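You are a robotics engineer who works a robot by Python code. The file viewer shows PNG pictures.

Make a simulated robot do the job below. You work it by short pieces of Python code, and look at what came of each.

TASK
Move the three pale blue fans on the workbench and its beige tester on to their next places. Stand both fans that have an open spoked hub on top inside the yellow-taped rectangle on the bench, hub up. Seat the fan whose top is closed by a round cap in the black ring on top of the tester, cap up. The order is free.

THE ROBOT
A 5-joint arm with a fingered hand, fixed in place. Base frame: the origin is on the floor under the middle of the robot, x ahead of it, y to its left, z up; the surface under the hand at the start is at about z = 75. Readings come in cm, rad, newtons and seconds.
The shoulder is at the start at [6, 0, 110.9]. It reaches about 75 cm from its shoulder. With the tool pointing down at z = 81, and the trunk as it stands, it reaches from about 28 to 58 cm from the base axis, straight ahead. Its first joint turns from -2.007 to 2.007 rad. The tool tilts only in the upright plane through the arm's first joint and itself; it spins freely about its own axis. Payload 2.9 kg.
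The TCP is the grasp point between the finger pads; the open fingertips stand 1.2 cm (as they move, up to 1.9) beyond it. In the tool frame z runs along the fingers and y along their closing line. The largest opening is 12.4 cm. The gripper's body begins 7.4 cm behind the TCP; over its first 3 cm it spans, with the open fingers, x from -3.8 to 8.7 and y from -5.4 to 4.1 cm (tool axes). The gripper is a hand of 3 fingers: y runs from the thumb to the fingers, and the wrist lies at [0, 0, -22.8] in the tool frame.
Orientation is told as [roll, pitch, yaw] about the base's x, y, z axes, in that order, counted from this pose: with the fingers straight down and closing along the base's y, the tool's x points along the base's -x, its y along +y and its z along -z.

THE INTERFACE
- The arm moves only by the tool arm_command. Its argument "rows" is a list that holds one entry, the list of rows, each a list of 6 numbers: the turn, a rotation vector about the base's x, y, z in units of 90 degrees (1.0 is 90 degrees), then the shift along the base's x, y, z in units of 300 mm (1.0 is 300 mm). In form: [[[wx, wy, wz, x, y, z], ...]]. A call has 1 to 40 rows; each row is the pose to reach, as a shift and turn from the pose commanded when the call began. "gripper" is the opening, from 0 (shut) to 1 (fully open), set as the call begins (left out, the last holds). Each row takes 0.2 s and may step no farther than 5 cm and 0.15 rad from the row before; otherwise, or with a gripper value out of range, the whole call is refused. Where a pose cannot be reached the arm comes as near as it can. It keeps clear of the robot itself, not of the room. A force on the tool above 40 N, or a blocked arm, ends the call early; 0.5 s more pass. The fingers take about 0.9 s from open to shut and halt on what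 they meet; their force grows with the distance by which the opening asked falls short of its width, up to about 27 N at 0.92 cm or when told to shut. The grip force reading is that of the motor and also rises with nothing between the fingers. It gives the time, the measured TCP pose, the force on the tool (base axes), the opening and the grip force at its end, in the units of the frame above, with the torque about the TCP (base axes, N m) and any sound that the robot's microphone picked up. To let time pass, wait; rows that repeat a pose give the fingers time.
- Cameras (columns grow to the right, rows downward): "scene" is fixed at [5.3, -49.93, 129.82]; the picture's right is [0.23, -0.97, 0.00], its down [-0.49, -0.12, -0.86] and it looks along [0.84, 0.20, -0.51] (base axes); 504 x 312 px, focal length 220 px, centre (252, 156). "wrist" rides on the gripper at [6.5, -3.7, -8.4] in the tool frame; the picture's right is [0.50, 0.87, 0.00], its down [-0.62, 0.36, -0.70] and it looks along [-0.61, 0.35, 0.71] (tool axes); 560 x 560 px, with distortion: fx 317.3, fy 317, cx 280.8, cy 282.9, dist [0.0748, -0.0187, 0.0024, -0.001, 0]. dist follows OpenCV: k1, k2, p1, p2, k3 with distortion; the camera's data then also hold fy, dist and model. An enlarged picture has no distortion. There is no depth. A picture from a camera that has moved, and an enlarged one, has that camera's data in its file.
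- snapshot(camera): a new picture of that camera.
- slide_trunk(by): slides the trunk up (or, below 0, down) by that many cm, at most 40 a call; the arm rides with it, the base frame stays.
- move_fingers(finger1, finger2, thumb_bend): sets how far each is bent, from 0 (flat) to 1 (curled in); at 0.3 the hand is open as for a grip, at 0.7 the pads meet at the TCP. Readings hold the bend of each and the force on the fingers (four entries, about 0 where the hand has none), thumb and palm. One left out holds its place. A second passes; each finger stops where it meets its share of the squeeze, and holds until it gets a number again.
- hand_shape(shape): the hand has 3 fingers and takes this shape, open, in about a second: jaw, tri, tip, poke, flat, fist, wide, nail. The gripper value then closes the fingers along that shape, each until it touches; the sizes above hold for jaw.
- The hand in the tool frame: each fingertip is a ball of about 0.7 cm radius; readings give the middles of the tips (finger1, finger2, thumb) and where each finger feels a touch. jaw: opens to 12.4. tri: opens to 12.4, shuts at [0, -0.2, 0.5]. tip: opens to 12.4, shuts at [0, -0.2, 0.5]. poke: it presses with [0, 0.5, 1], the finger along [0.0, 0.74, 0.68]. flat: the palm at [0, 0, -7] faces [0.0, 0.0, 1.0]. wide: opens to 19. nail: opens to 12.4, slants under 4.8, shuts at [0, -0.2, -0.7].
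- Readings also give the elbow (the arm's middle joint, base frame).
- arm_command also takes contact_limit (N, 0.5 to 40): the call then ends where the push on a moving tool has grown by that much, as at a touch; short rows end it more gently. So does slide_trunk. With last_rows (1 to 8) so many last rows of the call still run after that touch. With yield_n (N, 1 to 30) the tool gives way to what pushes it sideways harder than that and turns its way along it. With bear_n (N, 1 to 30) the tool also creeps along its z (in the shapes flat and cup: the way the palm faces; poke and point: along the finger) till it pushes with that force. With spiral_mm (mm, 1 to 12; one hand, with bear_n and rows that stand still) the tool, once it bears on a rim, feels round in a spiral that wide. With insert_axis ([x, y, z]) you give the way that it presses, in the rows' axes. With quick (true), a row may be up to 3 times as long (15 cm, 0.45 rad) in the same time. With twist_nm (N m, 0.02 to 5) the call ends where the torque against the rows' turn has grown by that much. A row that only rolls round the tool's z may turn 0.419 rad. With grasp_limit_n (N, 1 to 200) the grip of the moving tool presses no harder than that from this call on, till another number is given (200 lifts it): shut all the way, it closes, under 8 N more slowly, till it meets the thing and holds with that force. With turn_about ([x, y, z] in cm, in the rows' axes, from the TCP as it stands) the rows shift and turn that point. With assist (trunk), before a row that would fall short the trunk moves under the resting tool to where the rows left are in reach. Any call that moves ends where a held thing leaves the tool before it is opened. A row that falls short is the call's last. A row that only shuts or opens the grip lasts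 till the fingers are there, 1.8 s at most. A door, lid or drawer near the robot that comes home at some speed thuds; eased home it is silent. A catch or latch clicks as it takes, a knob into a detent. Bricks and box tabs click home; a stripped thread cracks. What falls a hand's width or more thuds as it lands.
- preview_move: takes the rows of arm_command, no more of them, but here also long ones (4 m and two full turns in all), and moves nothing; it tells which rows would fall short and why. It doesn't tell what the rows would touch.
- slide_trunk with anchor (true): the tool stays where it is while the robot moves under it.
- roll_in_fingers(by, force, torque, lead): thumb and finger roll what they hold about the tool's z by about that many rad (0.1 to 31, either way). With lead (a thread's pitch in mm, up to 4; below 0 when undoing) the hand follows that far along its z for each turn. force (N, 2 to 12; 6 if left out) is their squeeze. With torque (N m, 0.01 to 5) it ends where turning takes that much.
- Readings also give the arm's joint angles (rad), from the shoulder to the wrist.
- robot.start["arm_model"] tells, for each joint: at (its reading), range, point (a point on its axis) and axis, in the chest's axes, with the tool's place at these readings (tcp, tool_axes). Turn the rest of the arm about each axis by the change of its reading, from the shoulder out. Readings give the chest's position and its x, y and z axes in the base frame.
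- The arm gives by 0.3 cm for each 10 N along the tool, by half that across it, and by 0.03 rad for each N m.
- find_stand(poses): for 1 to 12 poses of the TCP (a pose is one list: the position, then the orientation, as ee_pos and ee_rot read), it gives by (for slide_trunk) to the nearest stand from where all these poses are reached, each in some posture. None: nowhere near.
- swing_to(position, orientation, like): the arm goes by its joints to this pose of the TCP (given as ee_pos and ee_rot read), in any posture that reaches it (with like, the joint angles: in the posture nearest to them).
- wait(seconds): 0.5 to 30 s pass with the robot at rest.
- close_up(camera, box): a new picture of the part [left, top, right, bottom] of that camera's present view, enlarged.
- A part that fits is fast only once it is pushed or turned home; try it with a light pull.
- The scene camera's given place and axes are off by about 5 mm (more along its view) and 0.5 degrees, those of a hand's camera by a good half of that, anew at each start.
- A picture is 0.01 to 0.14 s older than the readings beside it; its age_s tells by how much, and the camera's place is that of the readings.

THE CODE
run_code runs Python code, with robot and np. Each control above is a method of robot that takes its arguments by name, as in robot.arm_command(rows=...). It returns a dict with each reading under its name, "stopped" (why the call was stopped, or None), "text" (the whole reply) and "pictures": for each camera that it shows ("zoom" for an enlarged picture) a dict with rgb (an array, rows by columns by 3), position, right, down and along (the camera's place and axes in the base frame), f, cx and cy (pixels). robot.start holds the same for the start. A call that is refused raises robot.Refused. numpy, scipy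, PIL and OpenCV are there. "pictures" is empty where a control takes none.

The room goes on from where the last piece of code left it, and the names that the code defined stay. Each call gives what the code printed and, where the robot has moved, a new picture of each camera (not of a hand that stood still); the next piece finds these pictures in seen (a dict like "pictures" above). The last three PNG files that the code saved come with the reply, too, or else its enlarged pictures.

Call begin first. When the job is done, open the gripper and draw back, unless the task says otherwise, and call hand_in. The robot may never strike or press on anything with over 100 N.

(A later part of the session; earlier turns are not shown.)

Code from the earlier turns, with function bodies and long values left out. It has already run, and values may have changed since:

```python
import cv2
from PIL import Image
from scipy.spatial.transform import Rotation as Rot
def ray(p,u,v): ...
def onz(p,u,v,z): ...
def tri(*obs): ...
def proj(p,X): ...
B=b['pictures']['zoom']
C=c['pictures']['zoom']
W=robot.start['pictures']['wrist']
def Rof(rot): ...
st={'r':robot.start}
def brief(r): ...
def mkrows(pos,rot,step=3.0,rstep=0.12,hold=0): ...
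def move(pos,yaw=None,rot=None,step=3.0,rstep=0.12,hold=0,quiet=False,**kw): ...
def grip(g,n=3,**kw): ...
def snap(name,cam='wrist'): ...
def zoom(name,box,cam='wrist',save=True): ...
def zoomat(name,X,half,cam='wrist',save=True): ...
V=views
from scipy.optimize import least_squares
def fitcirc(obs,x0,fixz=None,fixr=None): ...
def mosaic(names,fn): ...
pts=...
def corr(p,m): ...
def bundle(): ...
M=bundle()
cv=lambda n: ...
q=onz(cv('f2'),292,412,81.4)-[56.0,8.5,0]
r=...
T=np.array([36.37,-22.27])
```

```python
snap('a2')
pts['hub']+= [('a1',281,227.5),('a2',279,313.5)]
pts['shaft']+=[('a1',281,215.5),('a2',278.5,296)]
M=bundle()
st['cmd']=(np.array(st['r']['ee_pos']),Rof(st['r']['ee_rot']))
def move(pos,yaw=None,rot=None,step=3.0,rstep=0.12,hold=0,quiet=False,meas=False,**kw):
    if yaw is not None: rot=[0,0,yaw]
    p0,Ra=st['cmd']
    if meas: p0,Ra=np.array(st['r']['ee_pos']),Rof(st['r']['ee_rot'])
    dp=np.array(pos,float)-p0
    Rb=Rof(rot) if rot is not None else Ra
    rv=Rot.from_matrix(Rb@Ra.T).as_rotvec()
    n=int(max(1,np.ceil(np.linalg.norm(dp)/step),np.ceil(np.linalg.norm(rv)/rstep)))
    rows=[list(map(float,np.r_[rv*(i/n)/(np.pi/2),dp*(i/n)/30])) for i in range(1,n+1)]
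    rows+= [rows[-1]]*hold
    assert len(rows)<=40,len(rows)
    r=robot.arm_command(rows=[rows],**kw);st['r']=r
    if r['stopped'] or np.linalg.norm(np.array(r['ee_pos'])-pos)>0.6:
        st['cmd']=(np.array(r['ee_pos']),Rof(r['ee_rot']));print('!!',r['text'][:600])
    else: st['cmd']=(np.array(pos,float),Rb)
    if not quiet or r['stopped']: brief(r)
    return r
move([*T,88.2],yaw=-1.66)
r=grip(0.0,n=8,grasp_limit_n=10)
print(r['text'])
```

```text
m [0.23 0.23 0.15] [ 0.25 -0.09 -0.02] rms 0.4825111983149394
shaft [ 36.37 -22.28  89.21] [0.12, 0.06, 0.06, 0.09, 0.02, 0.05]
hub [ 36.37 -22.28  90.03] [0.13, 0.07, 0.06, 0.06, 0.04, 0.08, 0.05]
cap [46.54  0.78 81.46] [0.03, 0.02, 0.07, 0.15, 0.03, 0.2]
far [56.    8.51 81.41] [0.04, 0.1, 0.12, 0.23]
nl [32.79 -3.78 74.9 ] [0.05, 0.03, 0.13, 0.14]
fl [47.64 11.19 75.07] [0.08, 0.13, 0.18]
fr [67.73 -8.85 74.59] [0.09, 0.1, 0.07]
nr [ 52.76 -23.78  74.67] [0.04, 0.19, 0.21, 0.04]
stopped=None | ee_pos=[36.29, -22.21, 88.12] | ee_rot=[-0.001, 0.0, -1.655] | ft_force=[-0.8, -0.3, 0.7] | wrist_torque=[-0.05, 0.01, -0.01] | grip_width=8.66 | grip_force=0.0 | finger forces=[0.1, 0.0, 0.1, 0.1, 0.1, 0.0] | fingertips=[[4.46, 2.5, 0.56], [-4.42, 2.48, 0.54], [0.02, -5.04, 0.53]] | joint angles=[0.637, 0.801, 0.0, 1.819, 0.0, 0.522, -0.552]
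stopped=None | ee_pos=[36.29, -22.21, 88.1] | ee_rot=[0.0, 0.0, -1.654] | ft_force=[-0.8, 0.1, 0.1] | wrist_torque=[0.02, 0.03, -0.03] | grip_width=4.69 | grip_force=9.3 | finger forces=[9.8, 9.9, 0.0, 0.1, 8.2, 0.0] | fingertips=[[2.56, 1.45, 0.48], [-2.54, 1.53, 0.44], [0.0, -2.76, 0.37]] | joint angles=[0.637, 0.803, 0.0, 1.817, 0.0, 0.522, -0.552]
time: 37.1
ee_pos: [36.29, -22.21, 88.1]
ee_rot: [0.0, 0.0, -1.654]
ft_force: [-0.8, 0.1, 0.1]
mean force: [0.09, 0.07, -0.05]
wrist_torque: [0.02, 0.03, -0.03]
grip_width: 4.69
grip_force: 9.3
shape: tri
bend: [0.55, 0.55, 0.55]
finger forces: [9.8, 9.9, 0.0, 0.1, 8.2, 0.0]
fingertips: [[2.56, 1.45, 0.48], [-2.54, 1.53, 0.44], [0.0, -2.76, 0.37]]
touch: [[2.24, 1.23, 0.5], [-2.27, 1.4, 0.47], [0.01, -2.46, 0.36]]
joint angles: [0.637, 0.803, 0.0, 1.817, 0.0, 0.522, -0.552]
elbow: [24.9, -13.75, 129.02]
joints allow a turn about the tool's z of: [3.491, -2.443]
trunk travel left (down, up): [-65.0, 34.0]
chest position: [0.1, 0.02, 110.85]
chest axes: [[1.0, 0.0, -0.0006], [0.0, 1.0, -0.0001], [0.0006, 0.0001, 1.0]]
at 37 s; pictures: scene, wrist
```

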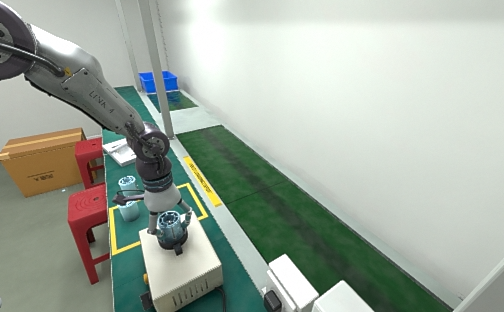

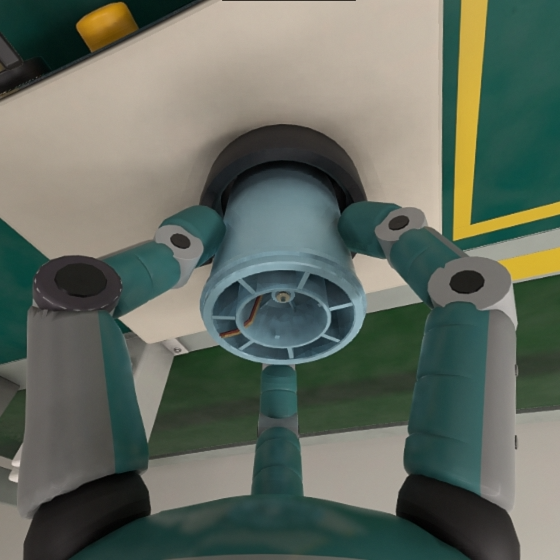

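```python
snap('g1')
move([*T,91.5],yaw=-1.66,step=0.8,contact_limit=8,hold=2)
print(st['r'].get('mean force'))
if not st['r']['stopped']:
    move([*T,97],yaw=-1.66,step=2,hold=3);print(st['r'].get('mean force'))
z=zoom('s1',[130,170,220,260],cam='scene')
```

```text
stopped=None | ee_pos=[36.19, -22.26, 91.52] | ee_rot=[0.0, 0.0, -1.654] | ft_force=[0.6, 0.0, -1.1] | wrist_torque=[-0.02, 0.0, 0.0] | grip_width=4.7 | grip_force=10.6 | finger forces=[9.9, 9.8, 0.0, 0.0, 7.3, 0.1] | fingertips=[[2.56, 1.45, 0.48], [-2.54, 1.53, 0.44], [0.0, -2.76, 0.37]] | joint angles=[0.635, 0.714, 0.0, 1.813, 0.0, 0.614, -0.552]
[-0.07, 0.21, -0.43]
stopped=None | ee_pos=[36.12, -22.15, 96.98] | ee_rot=[0.0, 0.0, -1.654] | ft_force=[-0.6, -0.2, -0.9] | wrist_torque=[0.01, 0.03, -0.03] | grip_width=4.62 | grip_force=10.4 | finger forces=[9.6, 9.9, 0.1, 0.1, 6.9, 0.0] | fingertips=[[2.56, 1.45, 0.48], [-2.54, 1.53, 0.44], [-0.04, -2.91, 0.48]] | joint angles=[0.635, 0.592, 0.0, 1.761, 0.0, 0.789, -0.552]
[-0.3, 0.3, -0.1]
at 41 s; pictures: scene, wrist, s1.png
```

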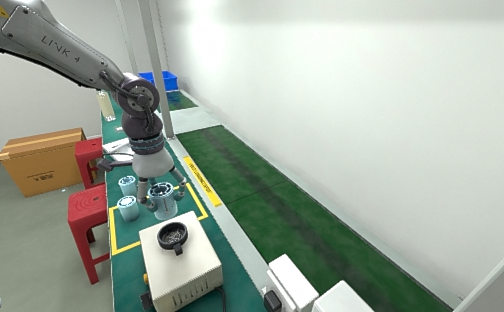

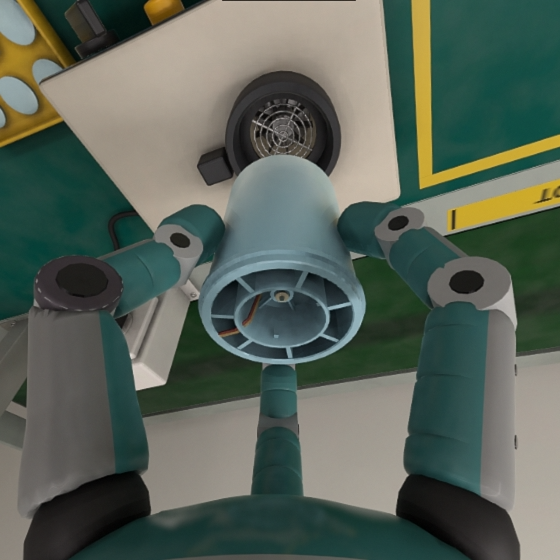

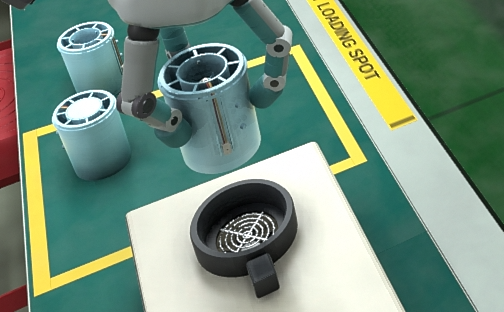

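```python
def circ(c,r,n=72):
    t=np.linspace(0,2*np.pi,n);return np.stack([c[0]+r*np.cos(t),c[1]+r*np.sin(t),np.full(n,c[2])],1)
def overlay(name,circs,fn=None,fix=True):
    p=corr(V[name],M) if fix else V[name];im=np.ascontiguousarray(p['rgb']).copy()
    for c,r,col in circs:
        cv2.polylines(im,[np.round(proj(p,circ(c,r))*16).astype(np.int32)],False,col,1,cv2.LINE_AA,4)
    if fn: Image.fromarray(im).save(fn)
    return im
z=zoom('h1',[160,130,400,370],save=False)
e=np.array(st['r']['ee_pos'])
i1=overlay('h1',[(e+[0,0,1.9],2.42,(255,0,0)),(e+[0,0,-4.6],2.3,(255,255,0))])
e=np.array(V['g1']['ee'][0])
i2=overlay('g1',[(e+[0,0,1.9],2.42,(255,0,0)),(e+[0,0,-4.6],2.3,(255,255,0)),([*T,85.2],3.08,(0,255,0))])
Image.fromarray(np.hstack([i1,cv2.resize(i2[130:370,160:400],(560,560),interpolation=cv2.INTER_CUBIC)])).save('o.png')
z=zoom('r1',[210,55,360,205])
z=zoom('s1',[140,175,190,225],cam='scene')
```

```text
at 41 s; pictures: o.png, r1.png, s1.png
```

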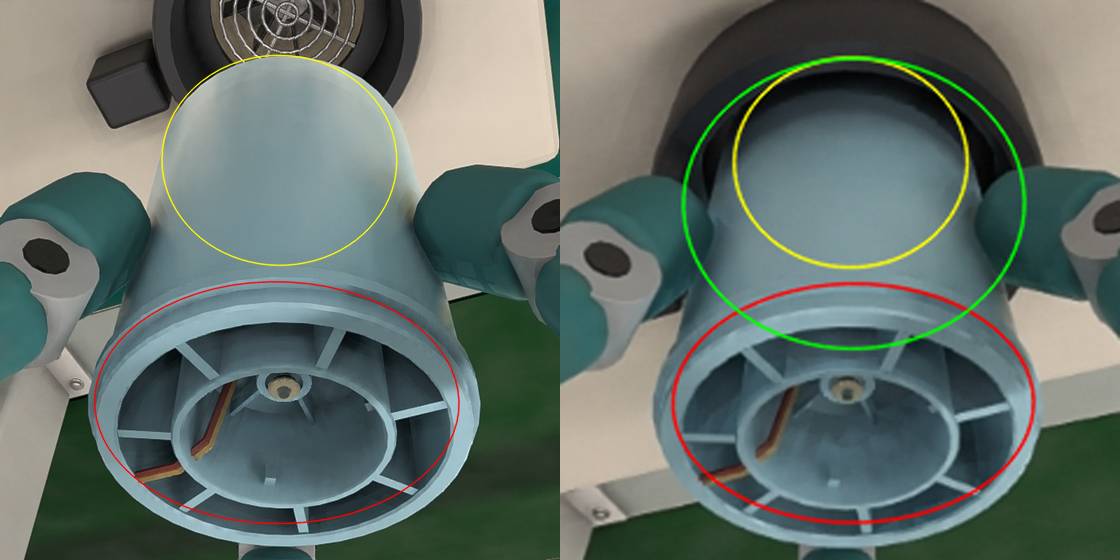

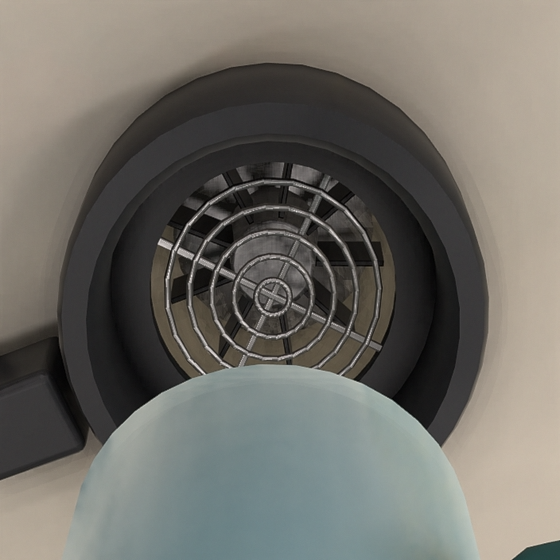

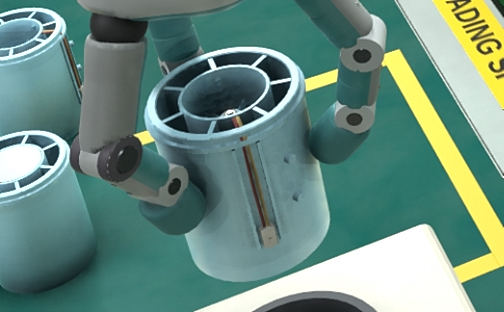

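```python
P1=np.array([53.8,-10.0])
print(robot.preview_move(rows=[mkrows([*P1,79],[0,0,-1.66],step=50)])['text'][:400])
move([*P1,96],yaw=-1.66,step=2.5)
move([*P1,82],yaw=-1.66,step=2.0,hold=2)
z=zoom('s1',[130,160,230,260],cam='scene')
```

```text
every row is in reach
fingertips at the last pose, as now bent (base frame): [[55.6, -7.6, 78.5], [55.1, -12.8, 78.4], [51.0, -9.8, 78.5]]
stopped=None | ee_pos=[53.75, -9.97, 95.79] | ee_rot=[-0.002, 0.0, -1.654] | ft_force=[0.0, 0.0, 0.1] | wrist_torque=[0.03, 0.0, 0.03] | grip_width=4.75 | grip_force=9.9 | finger forces=[9.5, 9.6, 0.1, 0.0, 6.2, 0.0] | fingertips=[[2.56, 1.45, 0.48], [-2.54, 1.53, 0.44], [-0.04, -2.91, 0.48]] | joint angles=[0.209, 0.99, 0.0, 0.965, 0.0, 1.185, -0.124]
stopped=None | ee_pos=[53.64, -9.93, 81.87] | ee_rot=[-0.002, 0.0, -1.654] | ft_force=[0.6, 0.4, -0.6] | wrist_torque=[-0.01, -0.02, 0.02] | grip_width=4.77 | grip_force=9.7 | finger forces=[9.2, 9.6, 0.0, 0.0, 6.4, 0.0] | fingertips=[[2.59, 1.51, 0.38], [-2.63, 1.51, 0.47], [-0.04, -2.91, 0.48]] | joint angles=[0.208, 1.262, 0.0, 0.998, 0.0, 0.88, -0.124]
at 46 s; pictures: scene, wrist, s1.png
```

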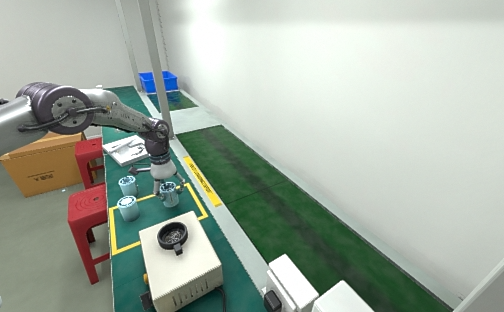

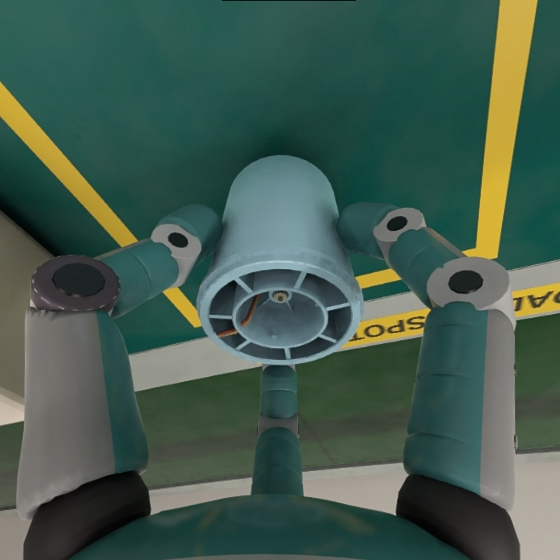

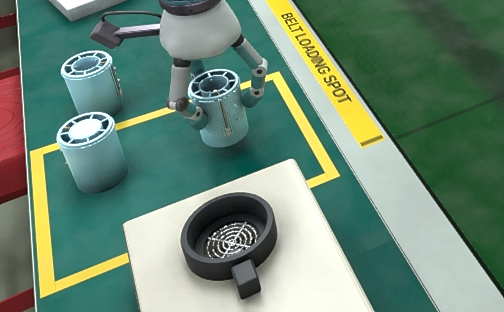

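```python
r=move([*P1,78.8],yaw=-1.66,step=0.2,contact_limit=2.5)
r=robot.wait(seconds=0.6);st['r']=r;brief(r)
```

```text
!! time: 49.8
ee_pos: [53.73, -9.94, 79.66]
ee_rot: [-0.002, 0.0, -1.654]
ft_force: [0.6, 0.3, 0.0]
wrist_torque: [-0.03, 0.01, 0.02]
grip_width: 4.77
grip_force: 9.7
shape: tri
bend: [0.55, 0.55, 0.55]
finger forces: [9.2, 9.5, 0.0, 0.1, 6.5, 0.1]
fingertips: [[2.59, 1.51, 0.38], [-2.63, 1.51, 0.47], [-0.04, -2.91, 0.48]]
touch: [[2.29, 1.29, 0.42], [-2.29, 1.29, 0.41], [-0.01, -2.49, 0.35]]
joint angles: [0.208, 1.328, 0.0, 0.955, 0.0, 0.859, -0.122]
elbow: [34.82, -6.05, 114.7]
joints allow a turn about the tool's z of: [3.142, -2.793]
trunk travel left (down, up): [-65.0, 34.0]
chest position
stopped=stopped in row 15: the force on the tool changed by as much as was asked; the commanded pose now lies on the row's line, as far along as the tool got | ee_pos=[53.73, -9.94, 79.66] | ee_rot=[-0.002, 0.0, -1.654] | ft_force=[0.6, 0.3, 0.0] | wrist_torque=[-0.03, 0.01, 0.02] | grip_width=4.77 | grip_force=9.7 | finger forces=[9.2, 9.5, 0.0, 0.1, 6.5, 0.1] | fingertips=[[2.59, 1.51, 0.38], [-2.63, 1.51, 0.47], [-0.04, -2.91, 0.48]] | joint angles=[0.208, 1.328, 0.0, 0.955, 0.0, 0.859, -0.122]
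stopped=None | ee_pos=[53.73, -9.95, 79.66] | ee_rot=[-0.002, 0.0, -1.654] | ft_force=[0.6, 0.5, -0.7] | wrist_torque=[0.0, 0.0, 0.01] | grip_width=4.77 | grip_force=10.0 | finger forces=[9.2, 9.4, 0.0, 0.1, 6.6, 0.0] | fingertips=[[2.59, 1.51, 0.38], [-2.63, 1.51, 0.47], [-0.04, -2.91, 0.48]] | joint angles=[0.208, 1.328, 0.0, 0.955, 0.0, 0.859, -0.122]
at 50 s; pictures: scene, wrist
```

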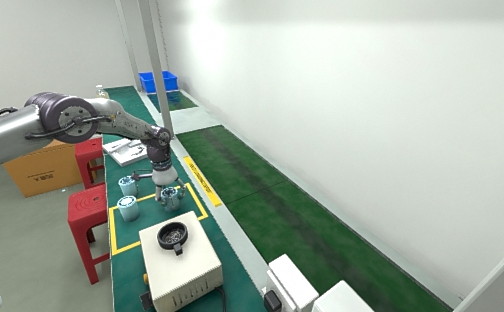

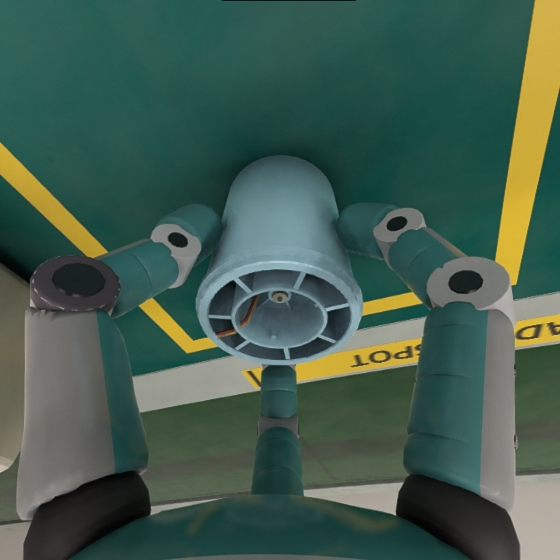

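```python
grip(0.5,n=3);grip(0.7,n=2)
move([*P1,91],yaw=-1.66,step=2)
z=zoom('s1',[110,160,230,260],cam='scene')
```

```text
stopped=None | ee_pos=[53.59, -10.03, 79.43] | ee_rot=[-0.002, 0.0, -1.654] | ft_force=[0.0, 0.5, 0.2] | wrist_torque=[0.0, 0.02, 0.0] | grip_width=6.26 | grip_force=0.1 | finger forces=[0.0, 0.0, 0.0, 0.0, 0.0, 0.1] | fingertips=[[3.26, 1.88, 0.5], [-3.36, 1.91, 0.44], [-0.03, -3.76, 0.5]] | joint angles=[0.208, 1.332, 0.0, 0.951, 0.0, 0.86, -0.124]
stopped=None | ee_pos=[53.59, -10.03, 79.43] | ee_rot=[-0.002, 0.0, -1.654] | ft_force=[0.4, 0.6, 0.2] | wrist_torque=[0.02, 0.0, -0.02] | grip_width=8.3 | grip_force=0.0 | finger forces=[0.0, 0.0, 0.1, 0.0, 0.0, 0.0] | fingertips=[[4.36, 2.55, 0.54], [-4.31, 2.45, 0.5], [0.02, -5.1, 0.5]] | joint angles=[0.208, 1.332, 0.0, 0.951, 0.0, 0.86, -0.124]
stopped=None | ee_pos=[53.67, -9.92, 90.96] | ee_rot=[-0.001, -0.002, -1.663] | ft_force=[0.2, 0.8, -0.5] | wrist_torque=[0.03, -0.02, 0.0] | grip_width=8.3 | grip_force=0.0 | finger forces=[0.0, 0.0, 0.0, 0.1, 0.0, 0.0] | fingertips=[[4.36, 2.55, 0.54], [-4.31, 2.45, 0.5], [0.02, -5.1, 0.5]] | joint angles=[0.208, 1.07, 0.0, 1.016, 0.0, 1.054, -0.115]
at 59 s; pictures: scene, wrist, s1.png
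```

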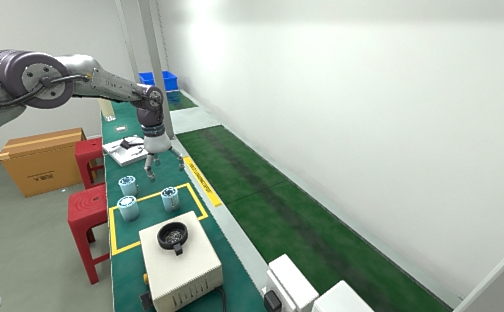

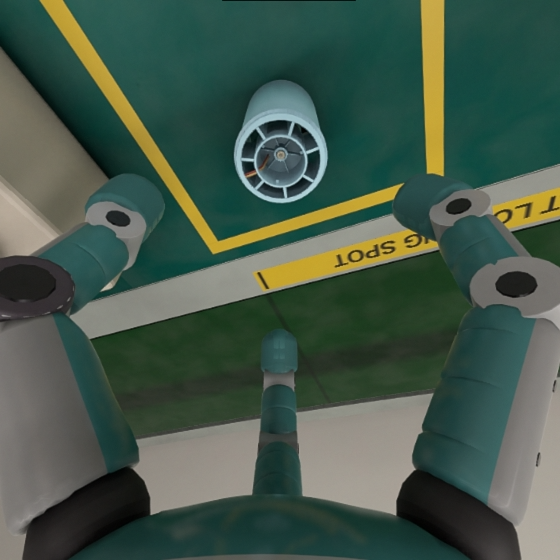

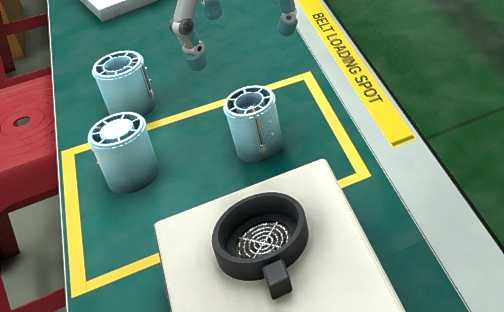

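```python
Cp=np.array([46.54,0.78])
move([*Cp,91],yaw=-3.84,rstep=0.14)
move([*Cp,85],yaw=-3.84,step=2,hold=1)
snap('b1')
z=zoom('b1z',[200,140,360,300],save=False)
im=overlay('b1z',[([*Cp,81.46],2.42,(255,0,0)),([*Cp,81.46],1.3,(255,0,0)),([*Cp,75],2.35,(255,255,0))],'o.png')
```

```text
stopped=None | ee_pos=[46.45, 0.89, 90.93] | ee_rot=[-0.002, 0.003, 2.438] | ft_force=[0.8, -0.3, -0.1] | wrist_torque=[0.02, -0.02, 0.01] | grip_width=8.3 | grip_force=0.0 | finger forces=[0.0, 0.1, 0.0, 0.1, 0.0, 0.0] | fingertips=[[4.36, 2.55, 0.54], [-4.31, 2.45, 0.5], [0.02, -5.1, 0.5]] | joint angles=[-0.017, 0.796, 0.0, 1.658, 0.0, 0.684, 2.293]
stopped=None | ee_pos=[46.43, 0.85, 84.94] | ee_rot=[0.001, 0.001, 2.441] | ft_force=[-0.8, -0.2, 0.4] | wrist_torque=[0.02, 0.0, 0.04] | grip_width=8.3 | grip_force=0.1 | finger forces=[0.1, 0.0, 0.0, 0.1, 0.0, 0.0] | fingertips=[[4.36, 2.55, 0.54], [-4.31, 2.45, 0.5], [0.02, -5.1, 0.5]] | joint angles=[-0.017, 0.948, 0.0, 1.649, 0.0, 0.541, 2.29]
at 64 s; pictures: scene, wrist, o.png
```

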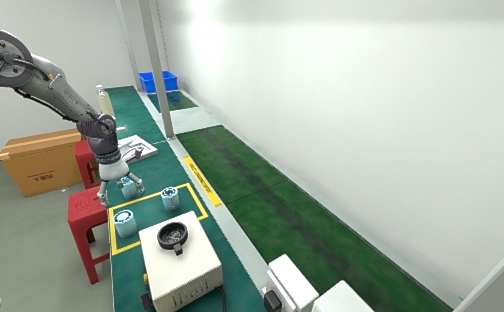

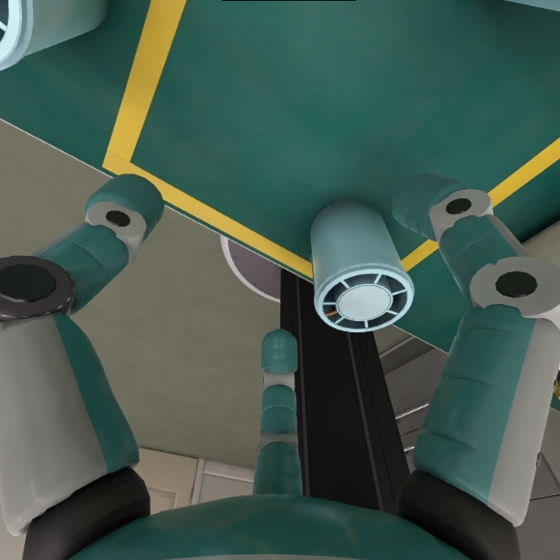

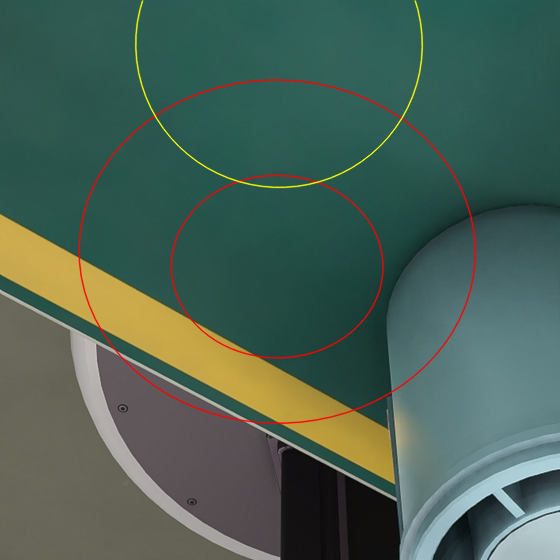

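```python
print(onz(cv('b1'),364,301,81.46))
z=zoom('s1',[100,160,230,260],cam='scene')
r=robot.wait(seconds=3);st['r']=r;brief(r)
z=zoom('s2',[100,160,230,260],cam='scene')
snap('b2');Image.fromarray(V['b2']['rgb']).save('b2.png')
```

```text
[40.56 -2.82 81.46]
stopped=None | ee_pos=[46.44, 0.85, 84.96] | ee_rot=[0.001, 0.001, 2.441] | ft_force=[0.2, -0.2, 0.6] | wrist_torque=[0.02, 0.01, 0.0] | grip_width=8.3 | grip_force=0.1 | finger forces=[0.0, 0.0, 0.1, 0.0, 0.0, 0.0] | fingertips=[[4.36, 2.55, 0.54], [-4.31, 2.45, 0.5], [0.02, -5.1, 0.5]] | joint angles=[-0.017, 0.948, 0.0, 1.649, 0.0, 0.541, 2.29]
at 67 s; pictures: scene, wrist, s1.png, s2.png, b2.png
```

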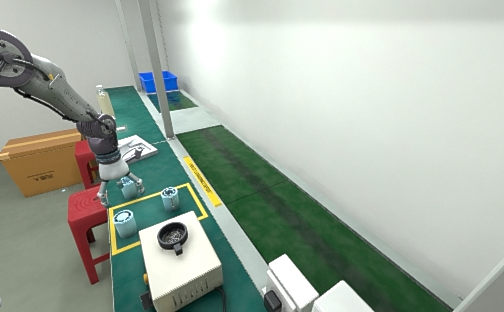

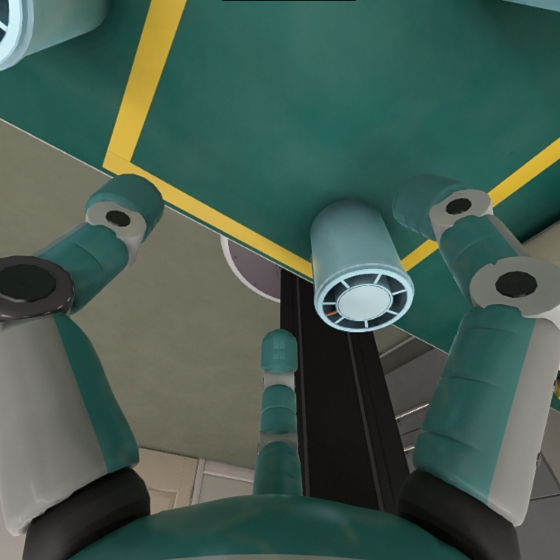

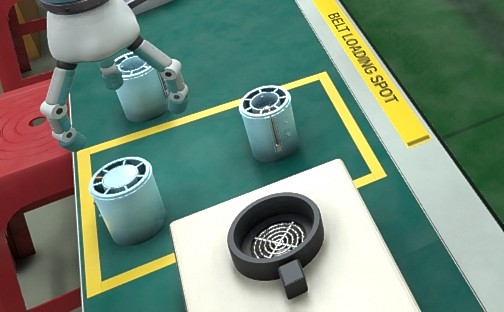

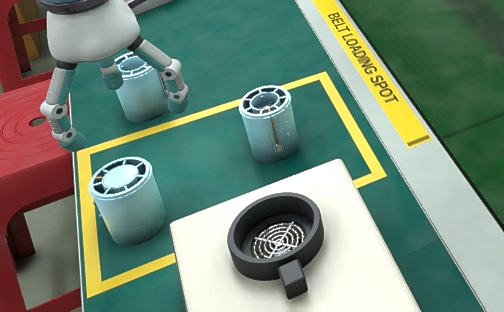

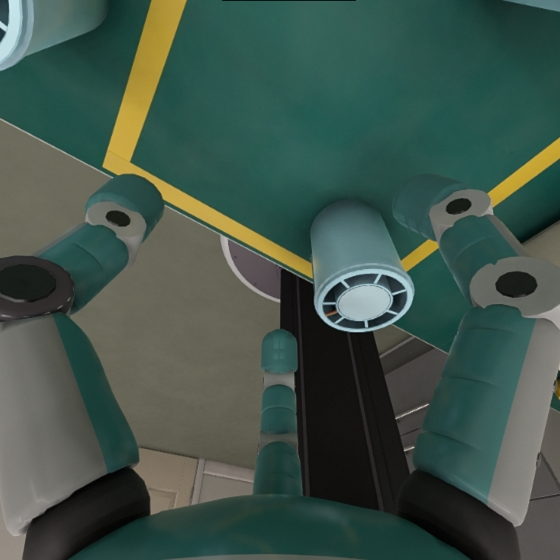

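```python
move([*Cp,89],yaw=-3.84,step=2,quiet=True)
Cp=np.array([40.56,-2.82])
move([*Cp,89],yaw=-3.84,step=2,quiet=True)
move([*Cp,86],yaw=-3.84,step=1.5,hold=1)
snap('b3')
z=zoom('b3z',[200,110,360,290],save=False)
im=overlay('b3z',[([*Cp,81.46],2.42,(255,0,0)),([*Cp,81.46],1.3,(255,0,0)),([*Cp,75],2.35,(255,255,0))],'o.png')
```

```text
stopped=None | ee_pos=[40.49, -2.74, 85.93] | ee_rot=[0.001, 0.002, 2.439] | ft_force=[0.0, 0.2, -0.4] | wrist_torque=[0.0, -0.01, 0.02] | grip_width=8.3 | grip_force=0.1 | finger forces=[0.0, 0.0, 0.1, 0.1, 0.0, 0.1] | fingertips=[[4.36, 2.55, 0.54], [-4.31, 2.45, 0.5], [0.02, -5.1, 0.5]] | joint angles=[0.086, 0.808, 0.0, 1.983, 0.0, 0.349, 2.189]
at 70 s; pictures: scene, wrist, o.png
```

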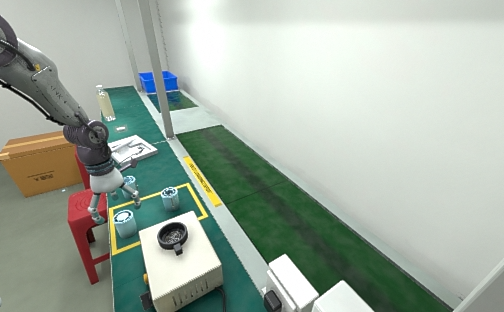

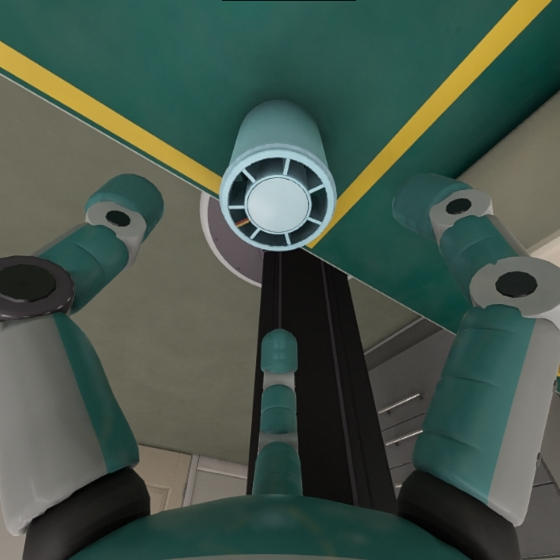

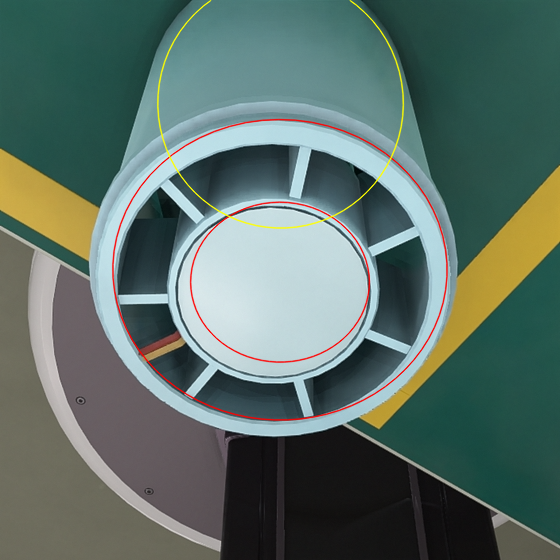

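```python
print(fitcirc([(cv('b3z'),[(168,290),(381,290),(274,198),(274,383)])],[*Cp,81.46,1.5],fixz=81.46))
print(tri((cv('b3z'),274.5,289),(cv('b2'),364,301)))
x,_=fitcirc([(cv('b3z'),[(168,290),(381,290),(274,198),(274,383)])],[*Cp,81.46,1.5],fixz=81.46)
Cp=x[:2]
q=onz(cv('b3z'),144,355,81.4)-[*Cp,0];print('cap wire',np.degrees(np.arctan2(q[1],q[0])))
move([*Cp,84],yaw=-3.84,step=1)
move([*Cp,79.7],yaw=-3.84,step=0.8,contact_limit=4)
```

```text
(array([40.4 , -2.72, 81.42,  1.54]), array([ 0.02,  0.02, -0.02, -0.02]))
(array([40.58, -2.77, 81.5 ]), [0.03, 0.03])
cap wire 106.90955592316435
stopped=None | ee_pos=[40.33, -2.83, 83.95] | ee_rot=[0.001, 0.002, 2.439] | ft_force=[-0.7, 0.6, 0.6] | wrist_torque=[0.01, 0.01, -0.02] | grip_width=8.3 | grip_force=0.1 | finger forces=[0.1, 0.0, 0.0, 0.0, 0.1, 0.0] | fingertips=[[4.36, 2.55, 0.54], [-4.31, 2.45, 0.5], [0.02, -5.1, 0.5]] | joint angles=[0.082, 0.864, 0.0, 1.983, 0.0, 0.291, 2.19]
stopped=None | ee_pos=[40.25, -2.83, 79.57] | ee_rot=[0.001, 0.002, 2.439] | ft_force=[-1.6, 0.7, 0.2] | wrist_torque=[0.04, 0.04, -0.01] | grip_width=8.3 | grip_force=0.1 | finger forces=[0.0, 0.1, 0.0, 0.0, 0.0, 0.0] | fingertips=[[4.36, 2.55, 0.54], [-4.31, 2.45, 0.5], [0.02, -5.1, 0.5]] | joint angles=[0.082, 1.002, 0.0, 1.939, 0.0, 0.199, 2.19]
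at 73 s; pictures: scene, wrist
```

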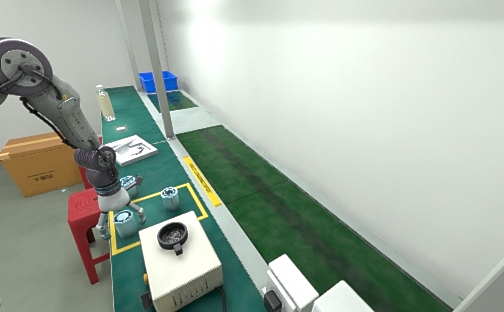

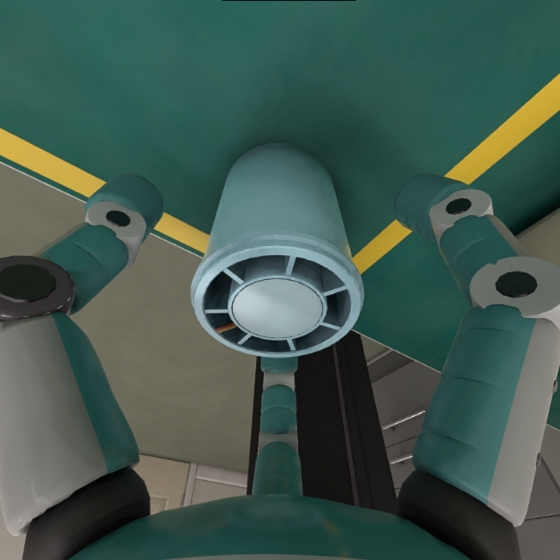

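```python
Cp=np.array([40.58,-2.82])
move([*Cp,79.65],yaw=-3.84,meas=True,hold=1)
r=grip(0.0,n=8,grasp_limit_n=10)
snap('g2');Image.fromarray(V['g2']['rgb']).save('g2.png')
if 4.3<r['grip_width']<5.3:
    move([*Cp,83],yaw=-3.84,step=0.8,hold=1)
```

```text
stopped=None | ee_pos=[40.64, -2.67, 79.69] | ee_rot=[-0.001, 0.004, 2.439] | ft_force=[-0.2, 0.2, -0.9] | wrist_torque=[0.0, 0.01, 0.02] | grip_width=8.3 | grip_force=0.1 | finger forces=[0.0, 0.0, 0.0, 0.0, 0.0, 0.1] | fingertips=[[4.36, 2.55, 0.54], [-4.31, 2.45, 0.5], [0.02, -5.1, 0.5]] | joint angles=[0.08, 1.002, 0.0, 1.925, 0.0, 0.211, 2.192]
stopped=None | ee_pos=[40.61, -2.65, 79.7] | ee_rot=[0.001, 0.004, 2.439] | ft_force=[-0.1, 0.3, 0.5] | wrist_torque=[-0.03, 0.02, -0.02] | grip_width=5.19 | grip_force=9.9 | finger forces=[7.8, 7.9, 0.0, 0.0, 8.1, 0.1] | fingertips=[[2.01, 1.2, 0.39], [-1.97, 1.19, 0.39], [-0.02, -4.0, 0.52]] | joint angles=[0.08, 1.002, 0.0, 1.925, 0.0, 0.211, 2.192]
stopped=None | ee_pos=[40.6, -2.69, 83.05] | ee_rot=[0.001, 0.004, 2.439] | ft_force=[-0.5, 0.3, 0.0] | wrist_torque=[0.0, 0.02, -0.02] | grip_width=5.19 | grip_force=9.6 | finger forces=[7.8, 7.9, 0.1, 0.0, 8.1, 0.1] | fingertips=[[2.01, 1.2, 0.39], [-1.97, 1.19, 0.39], [-0.02, -4.0, 0.52]] | joint angles=[0.082, 0.895, 0.0, 1.96, 0.0, 0.281, 2.19]
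at 78 s; pictures: scene, wrist, g2.png
```

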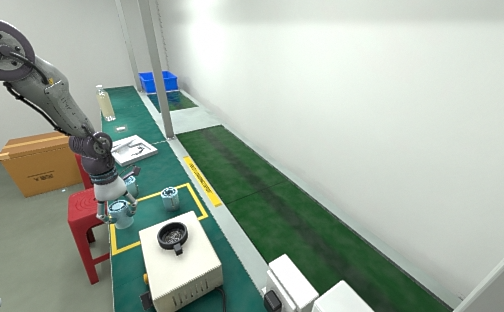

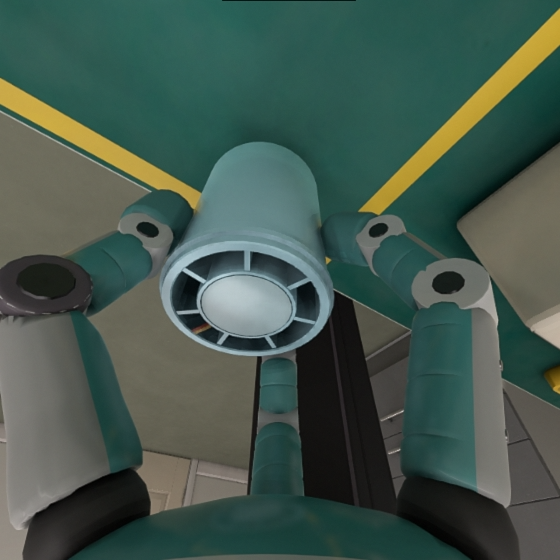

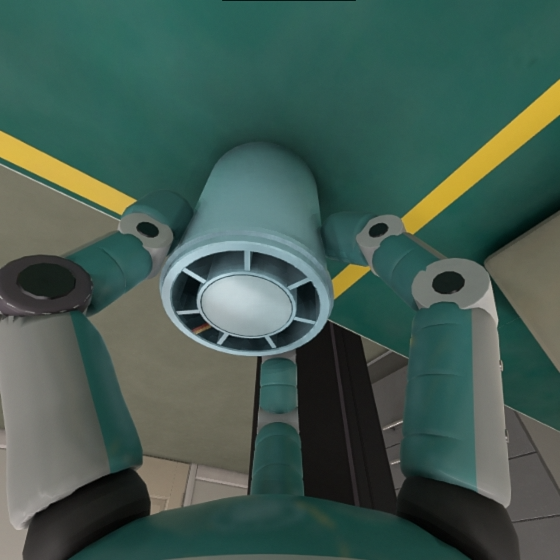

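```python
move([*Cp,92],yaw=-3.84,step=2,hold=2)
z=zoom('h2',[130,125,370,365],save=False)
e=np.array(st['r']['ee_pos']);Rt=Rof(st['r']['ee_rot'])
c=e+Rt@[0,-1.0,0]
im=overlay('h2',[(c+[0,0,1.8],2.55,(255,0,0)),(c+[0,0,1.8],1.54,(255,0,0)),(c+[0,0,-4.7],2.42,(255,255,0))])
Image.fromarray(np.hstack([V['h2']['rgb'],im])).save('o.png')
z=zoomat('s1',c-[0,0,1.5],26,cam='scene')
```

```text
stopped=None | ee_pos=[40.43, -2.66, 92.16] | ee_rot=[0.001, 0.004, 2.439] | ft_force=[0.5, -0.3, -0.3] | wrist_torque=[0.0, -0.05, 0.01] | grip_width=5.12 | grip_force=10.8 | finger forces=[7.9, 7.9, 0.0, 0.0, 8.4, 0.0] | fingertips=[[2.01, 1.2, 0.39], [-1.97, 1.19, 0.39], [-0.02, -4.0, 0.52]] | joint angles=[0.08, 0.632, 0.0, 1.969, 0.0, 0.538, 2.192]
at 80 s; pictures: scene, wrist, o.png, s1.png
```

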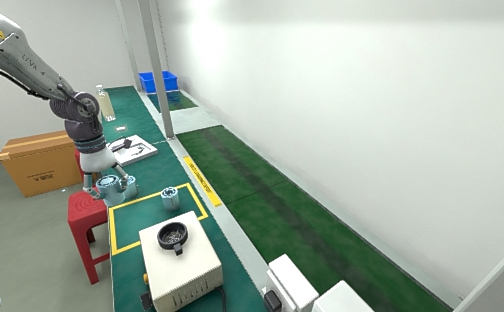

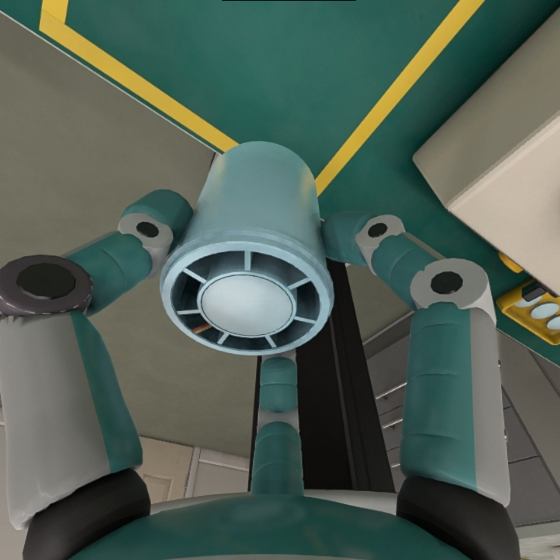

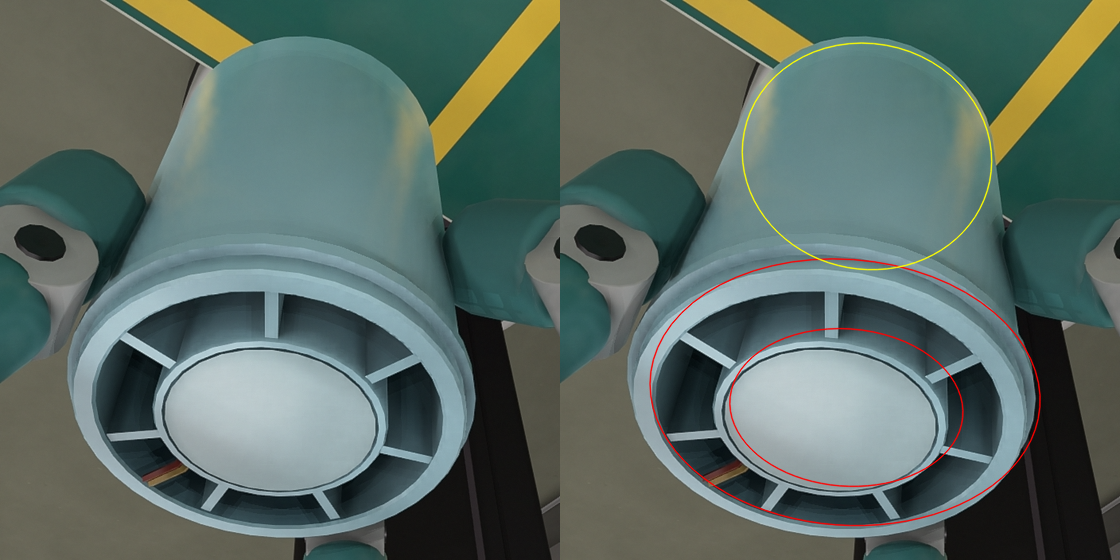

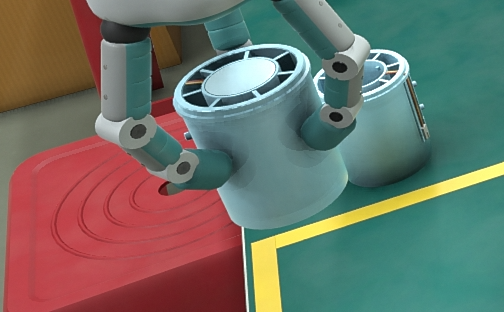

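```python
x,_=fitcirc([(cv('h2'),[(153,410),(387,425),(265,341),(278,496)])],[*c[:2],e[2]+2,1.54],fixr=1.54)
print('top in tool',Rt.T@(x[:3]-e))
q=onz(cv('h2'),146,479,x[2])-x[:3];wd=np.arctan2(q[1],q[0]);print(np.degrees(wd))
yp=-3.84+(np.radians(224)-wd);print(yp)
off=np.array([0.03,-1.03,0])
Tp=T-(Rof([0,0,yp])@off)[:2];print(Tp)
move([*Cp,97],yaw=-3.84,step=2,quiet=True)
move([*Tp,97],yaw=yp,step=2,rstep=0.1)
move([*Tp,91.3],yaw=yp,step=1.2,hold=2)
snap('p1')
e=np.array(st['r']['ee_pos']);Rt=Rof(st['r']['ee_rot']);c=e+Rt@off;print('foot',c)
z=zoom('p1z',[170,70,370,270],save=False)
im=overlay('p1z',[([*T,85.2],3.08,(0,255,0)),(c+[0,0,-4.7],2.45,(255,255,0)),([c[0],c[1],85.2],2.45,(255,0,0))])
Image.fromarray(np.hstack([V['p1z']['rgb'],im])).save('o.png')
z=zoomat('s1',[*T,87],28,cam='scene')
```

```text
top in tool [-0.19 -1.13 -1.91]
110.75058836789327
-1.8634248910733722
[ 37.35 -22.6 ]
stopped=None | ee_pos=[37.37, -22.47, 97.03] | ee_rot=[0.001, 0.0, -1.86] | ft_force=[0.5, -0.1, 0.3] | wrist_torque=[0.02, 0.02, -0.01] | grip_width=5.16 | grip_force=10.2 | finger forces=[8.3, 8.4, 0.0, 0.0, 9.1, 0.0] | fingertips=[[2.01, 1.2, 0.39], [-1.97, 1.19, 0.39], [-0.02, -4.0, 0.52]] | joint angles=[0.623, 0.62, 0.0, 1.702, 0.0, 0.82, -0.333]
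stopped=None | ee_pos=[37.38, -22.47, 91.42] | ee_rot=[-0.001, 0.001, -1.861] | ft_force=[-0.1, 0.2, -0.1] | wrist_torque=[0.01, -0.01, 0.01] | grip_width=5.18 | grip_force=9.9 | finger forces=[8.0, 8.0, 0.0, 0.0, 9.0, 0.0] | fingertips=[[2.01, 1.2, 0.39], [-1.97, 1.19, 0.39], [-0.02, -4.0, 0.52]] | joint angles=[0.623, 0.742, 0.0, 1.752, 0.0, 0.646, -0.332]
foot [ 36.4  -22.15  91.42]
at 89 s; pictures: scene, wrist, o.png, s1.png
```

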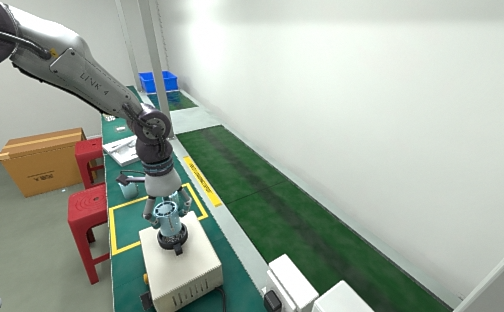

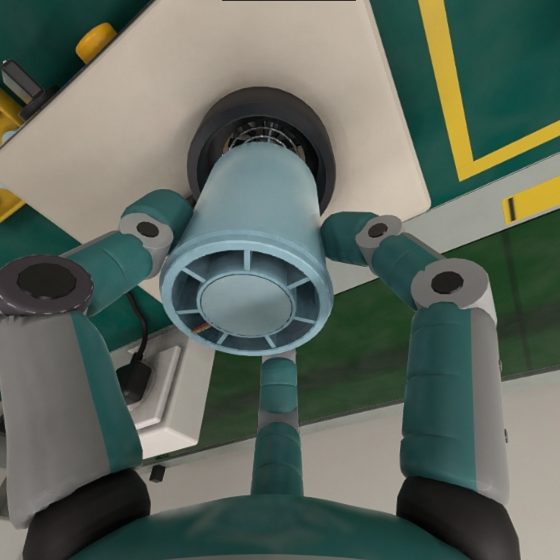

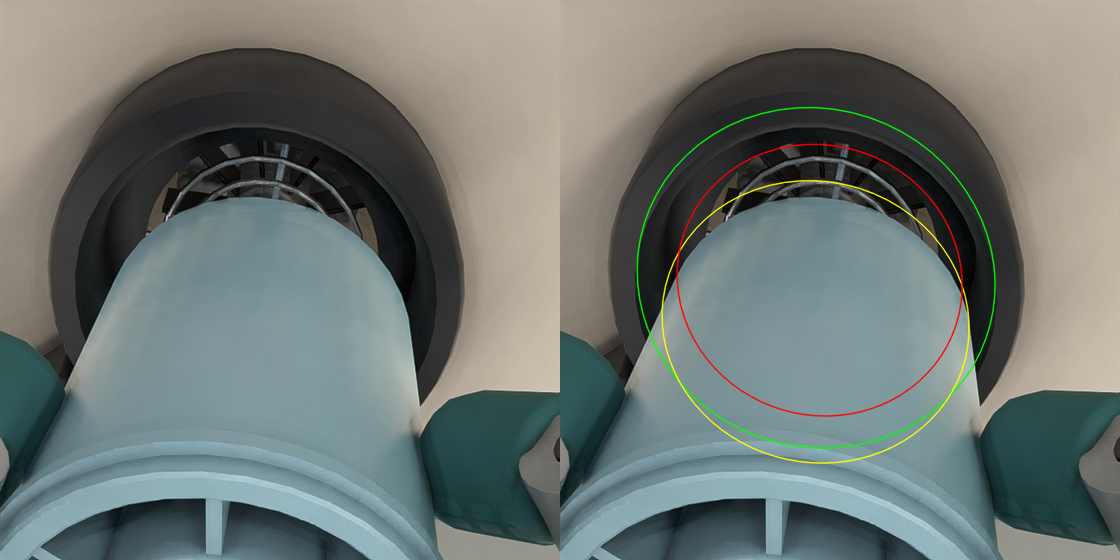

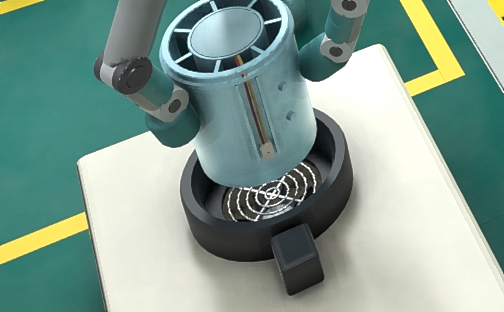

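```python
for n in ['h1','h2','p1','p1z','g2','b3z']:
    p=V[n];Rt_=Rof(p['ee'][1]);print(n,Rt_.T@(p['position']-np.array(p['ee'][0])),np.round(Rt_.T@p['along'],4).tolist(),p['f'],p['cx'],p['cy'],p.get('age_s'))
r=robot.wait(seconds=0.6);st['r']=r;brief(r)
snap('p2')
e=np.array(st['r']['ee_pos']);Rt=Rof(st['r']['ee_rot']);c=e+Rt@off;print('foot',c)
z=zoom('p2z',[170,70,370,270],save=False)
cs=[([*T,85.2],3.08,(0,255,0)),(c+[0,0,-4.7],2.45,(255,255,0)),([c[0],c[1],85.2],2.45,(255,0,0))]
Image.fromarray(np.hstack([overlay('p2',cs),overlay('p2z',cs)])).save('o.png')
```

```text
h1 [ 6.45 -3.64 -8.47] [-0.6089, 0.3486, 0.7125] 747.6 281.4 356.0 0.043
h2 [ 6.61 -3.85 -8.47] [-0.6078, 0.3502, 0.7125] 748.4 350.0 367.6 0.033
p1 [ 6.4  -3.72 -8.43] [-0.6082, 0.3513, 0.7119] 317.3 280.8 282.9 0.026
p1z [ 6.4  -3.72 -8.43] [-0.6082, 0.3513, 0.7119] 895.3 309.5 591.6 0.026
g2 [ 6.53 -3.69 -8.48] [-0.6081, 0.3499, 0.7125] 317.3 280.8 282.9 0.026
b3z [ 6.41 -3.6  -8.53] [-0.6065, 0.3498, 0.7139] 1001.4 282.2 537.5 0.046
stopped=None | ee_pos=[37.38, -22.47, 91.43] | ee_rot=[-0.001, 0.001, -1.861] | ft_force=[0.4, 0.2, -1.1] | wrist_torque=[0.0, -0.03, 0.01] | grip_width=5.17 | grip_force=9.4 | finger forces=[8.0, 8.0, 0.0, 0.0, 9.3, 0.1] | fingertips=[[2.01, 1.2, 0.39], [-1.97, 1.19, 0.39], [-0.02, -4.0, 0.52]] | joint angles=[0.623, 0.742, 0.0, 1.752, 0.0, 0.646, -0.332]
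foot [ 36.4  -22.15  91.43]
at 89 s; pictures: scene, wrist, o.png
```

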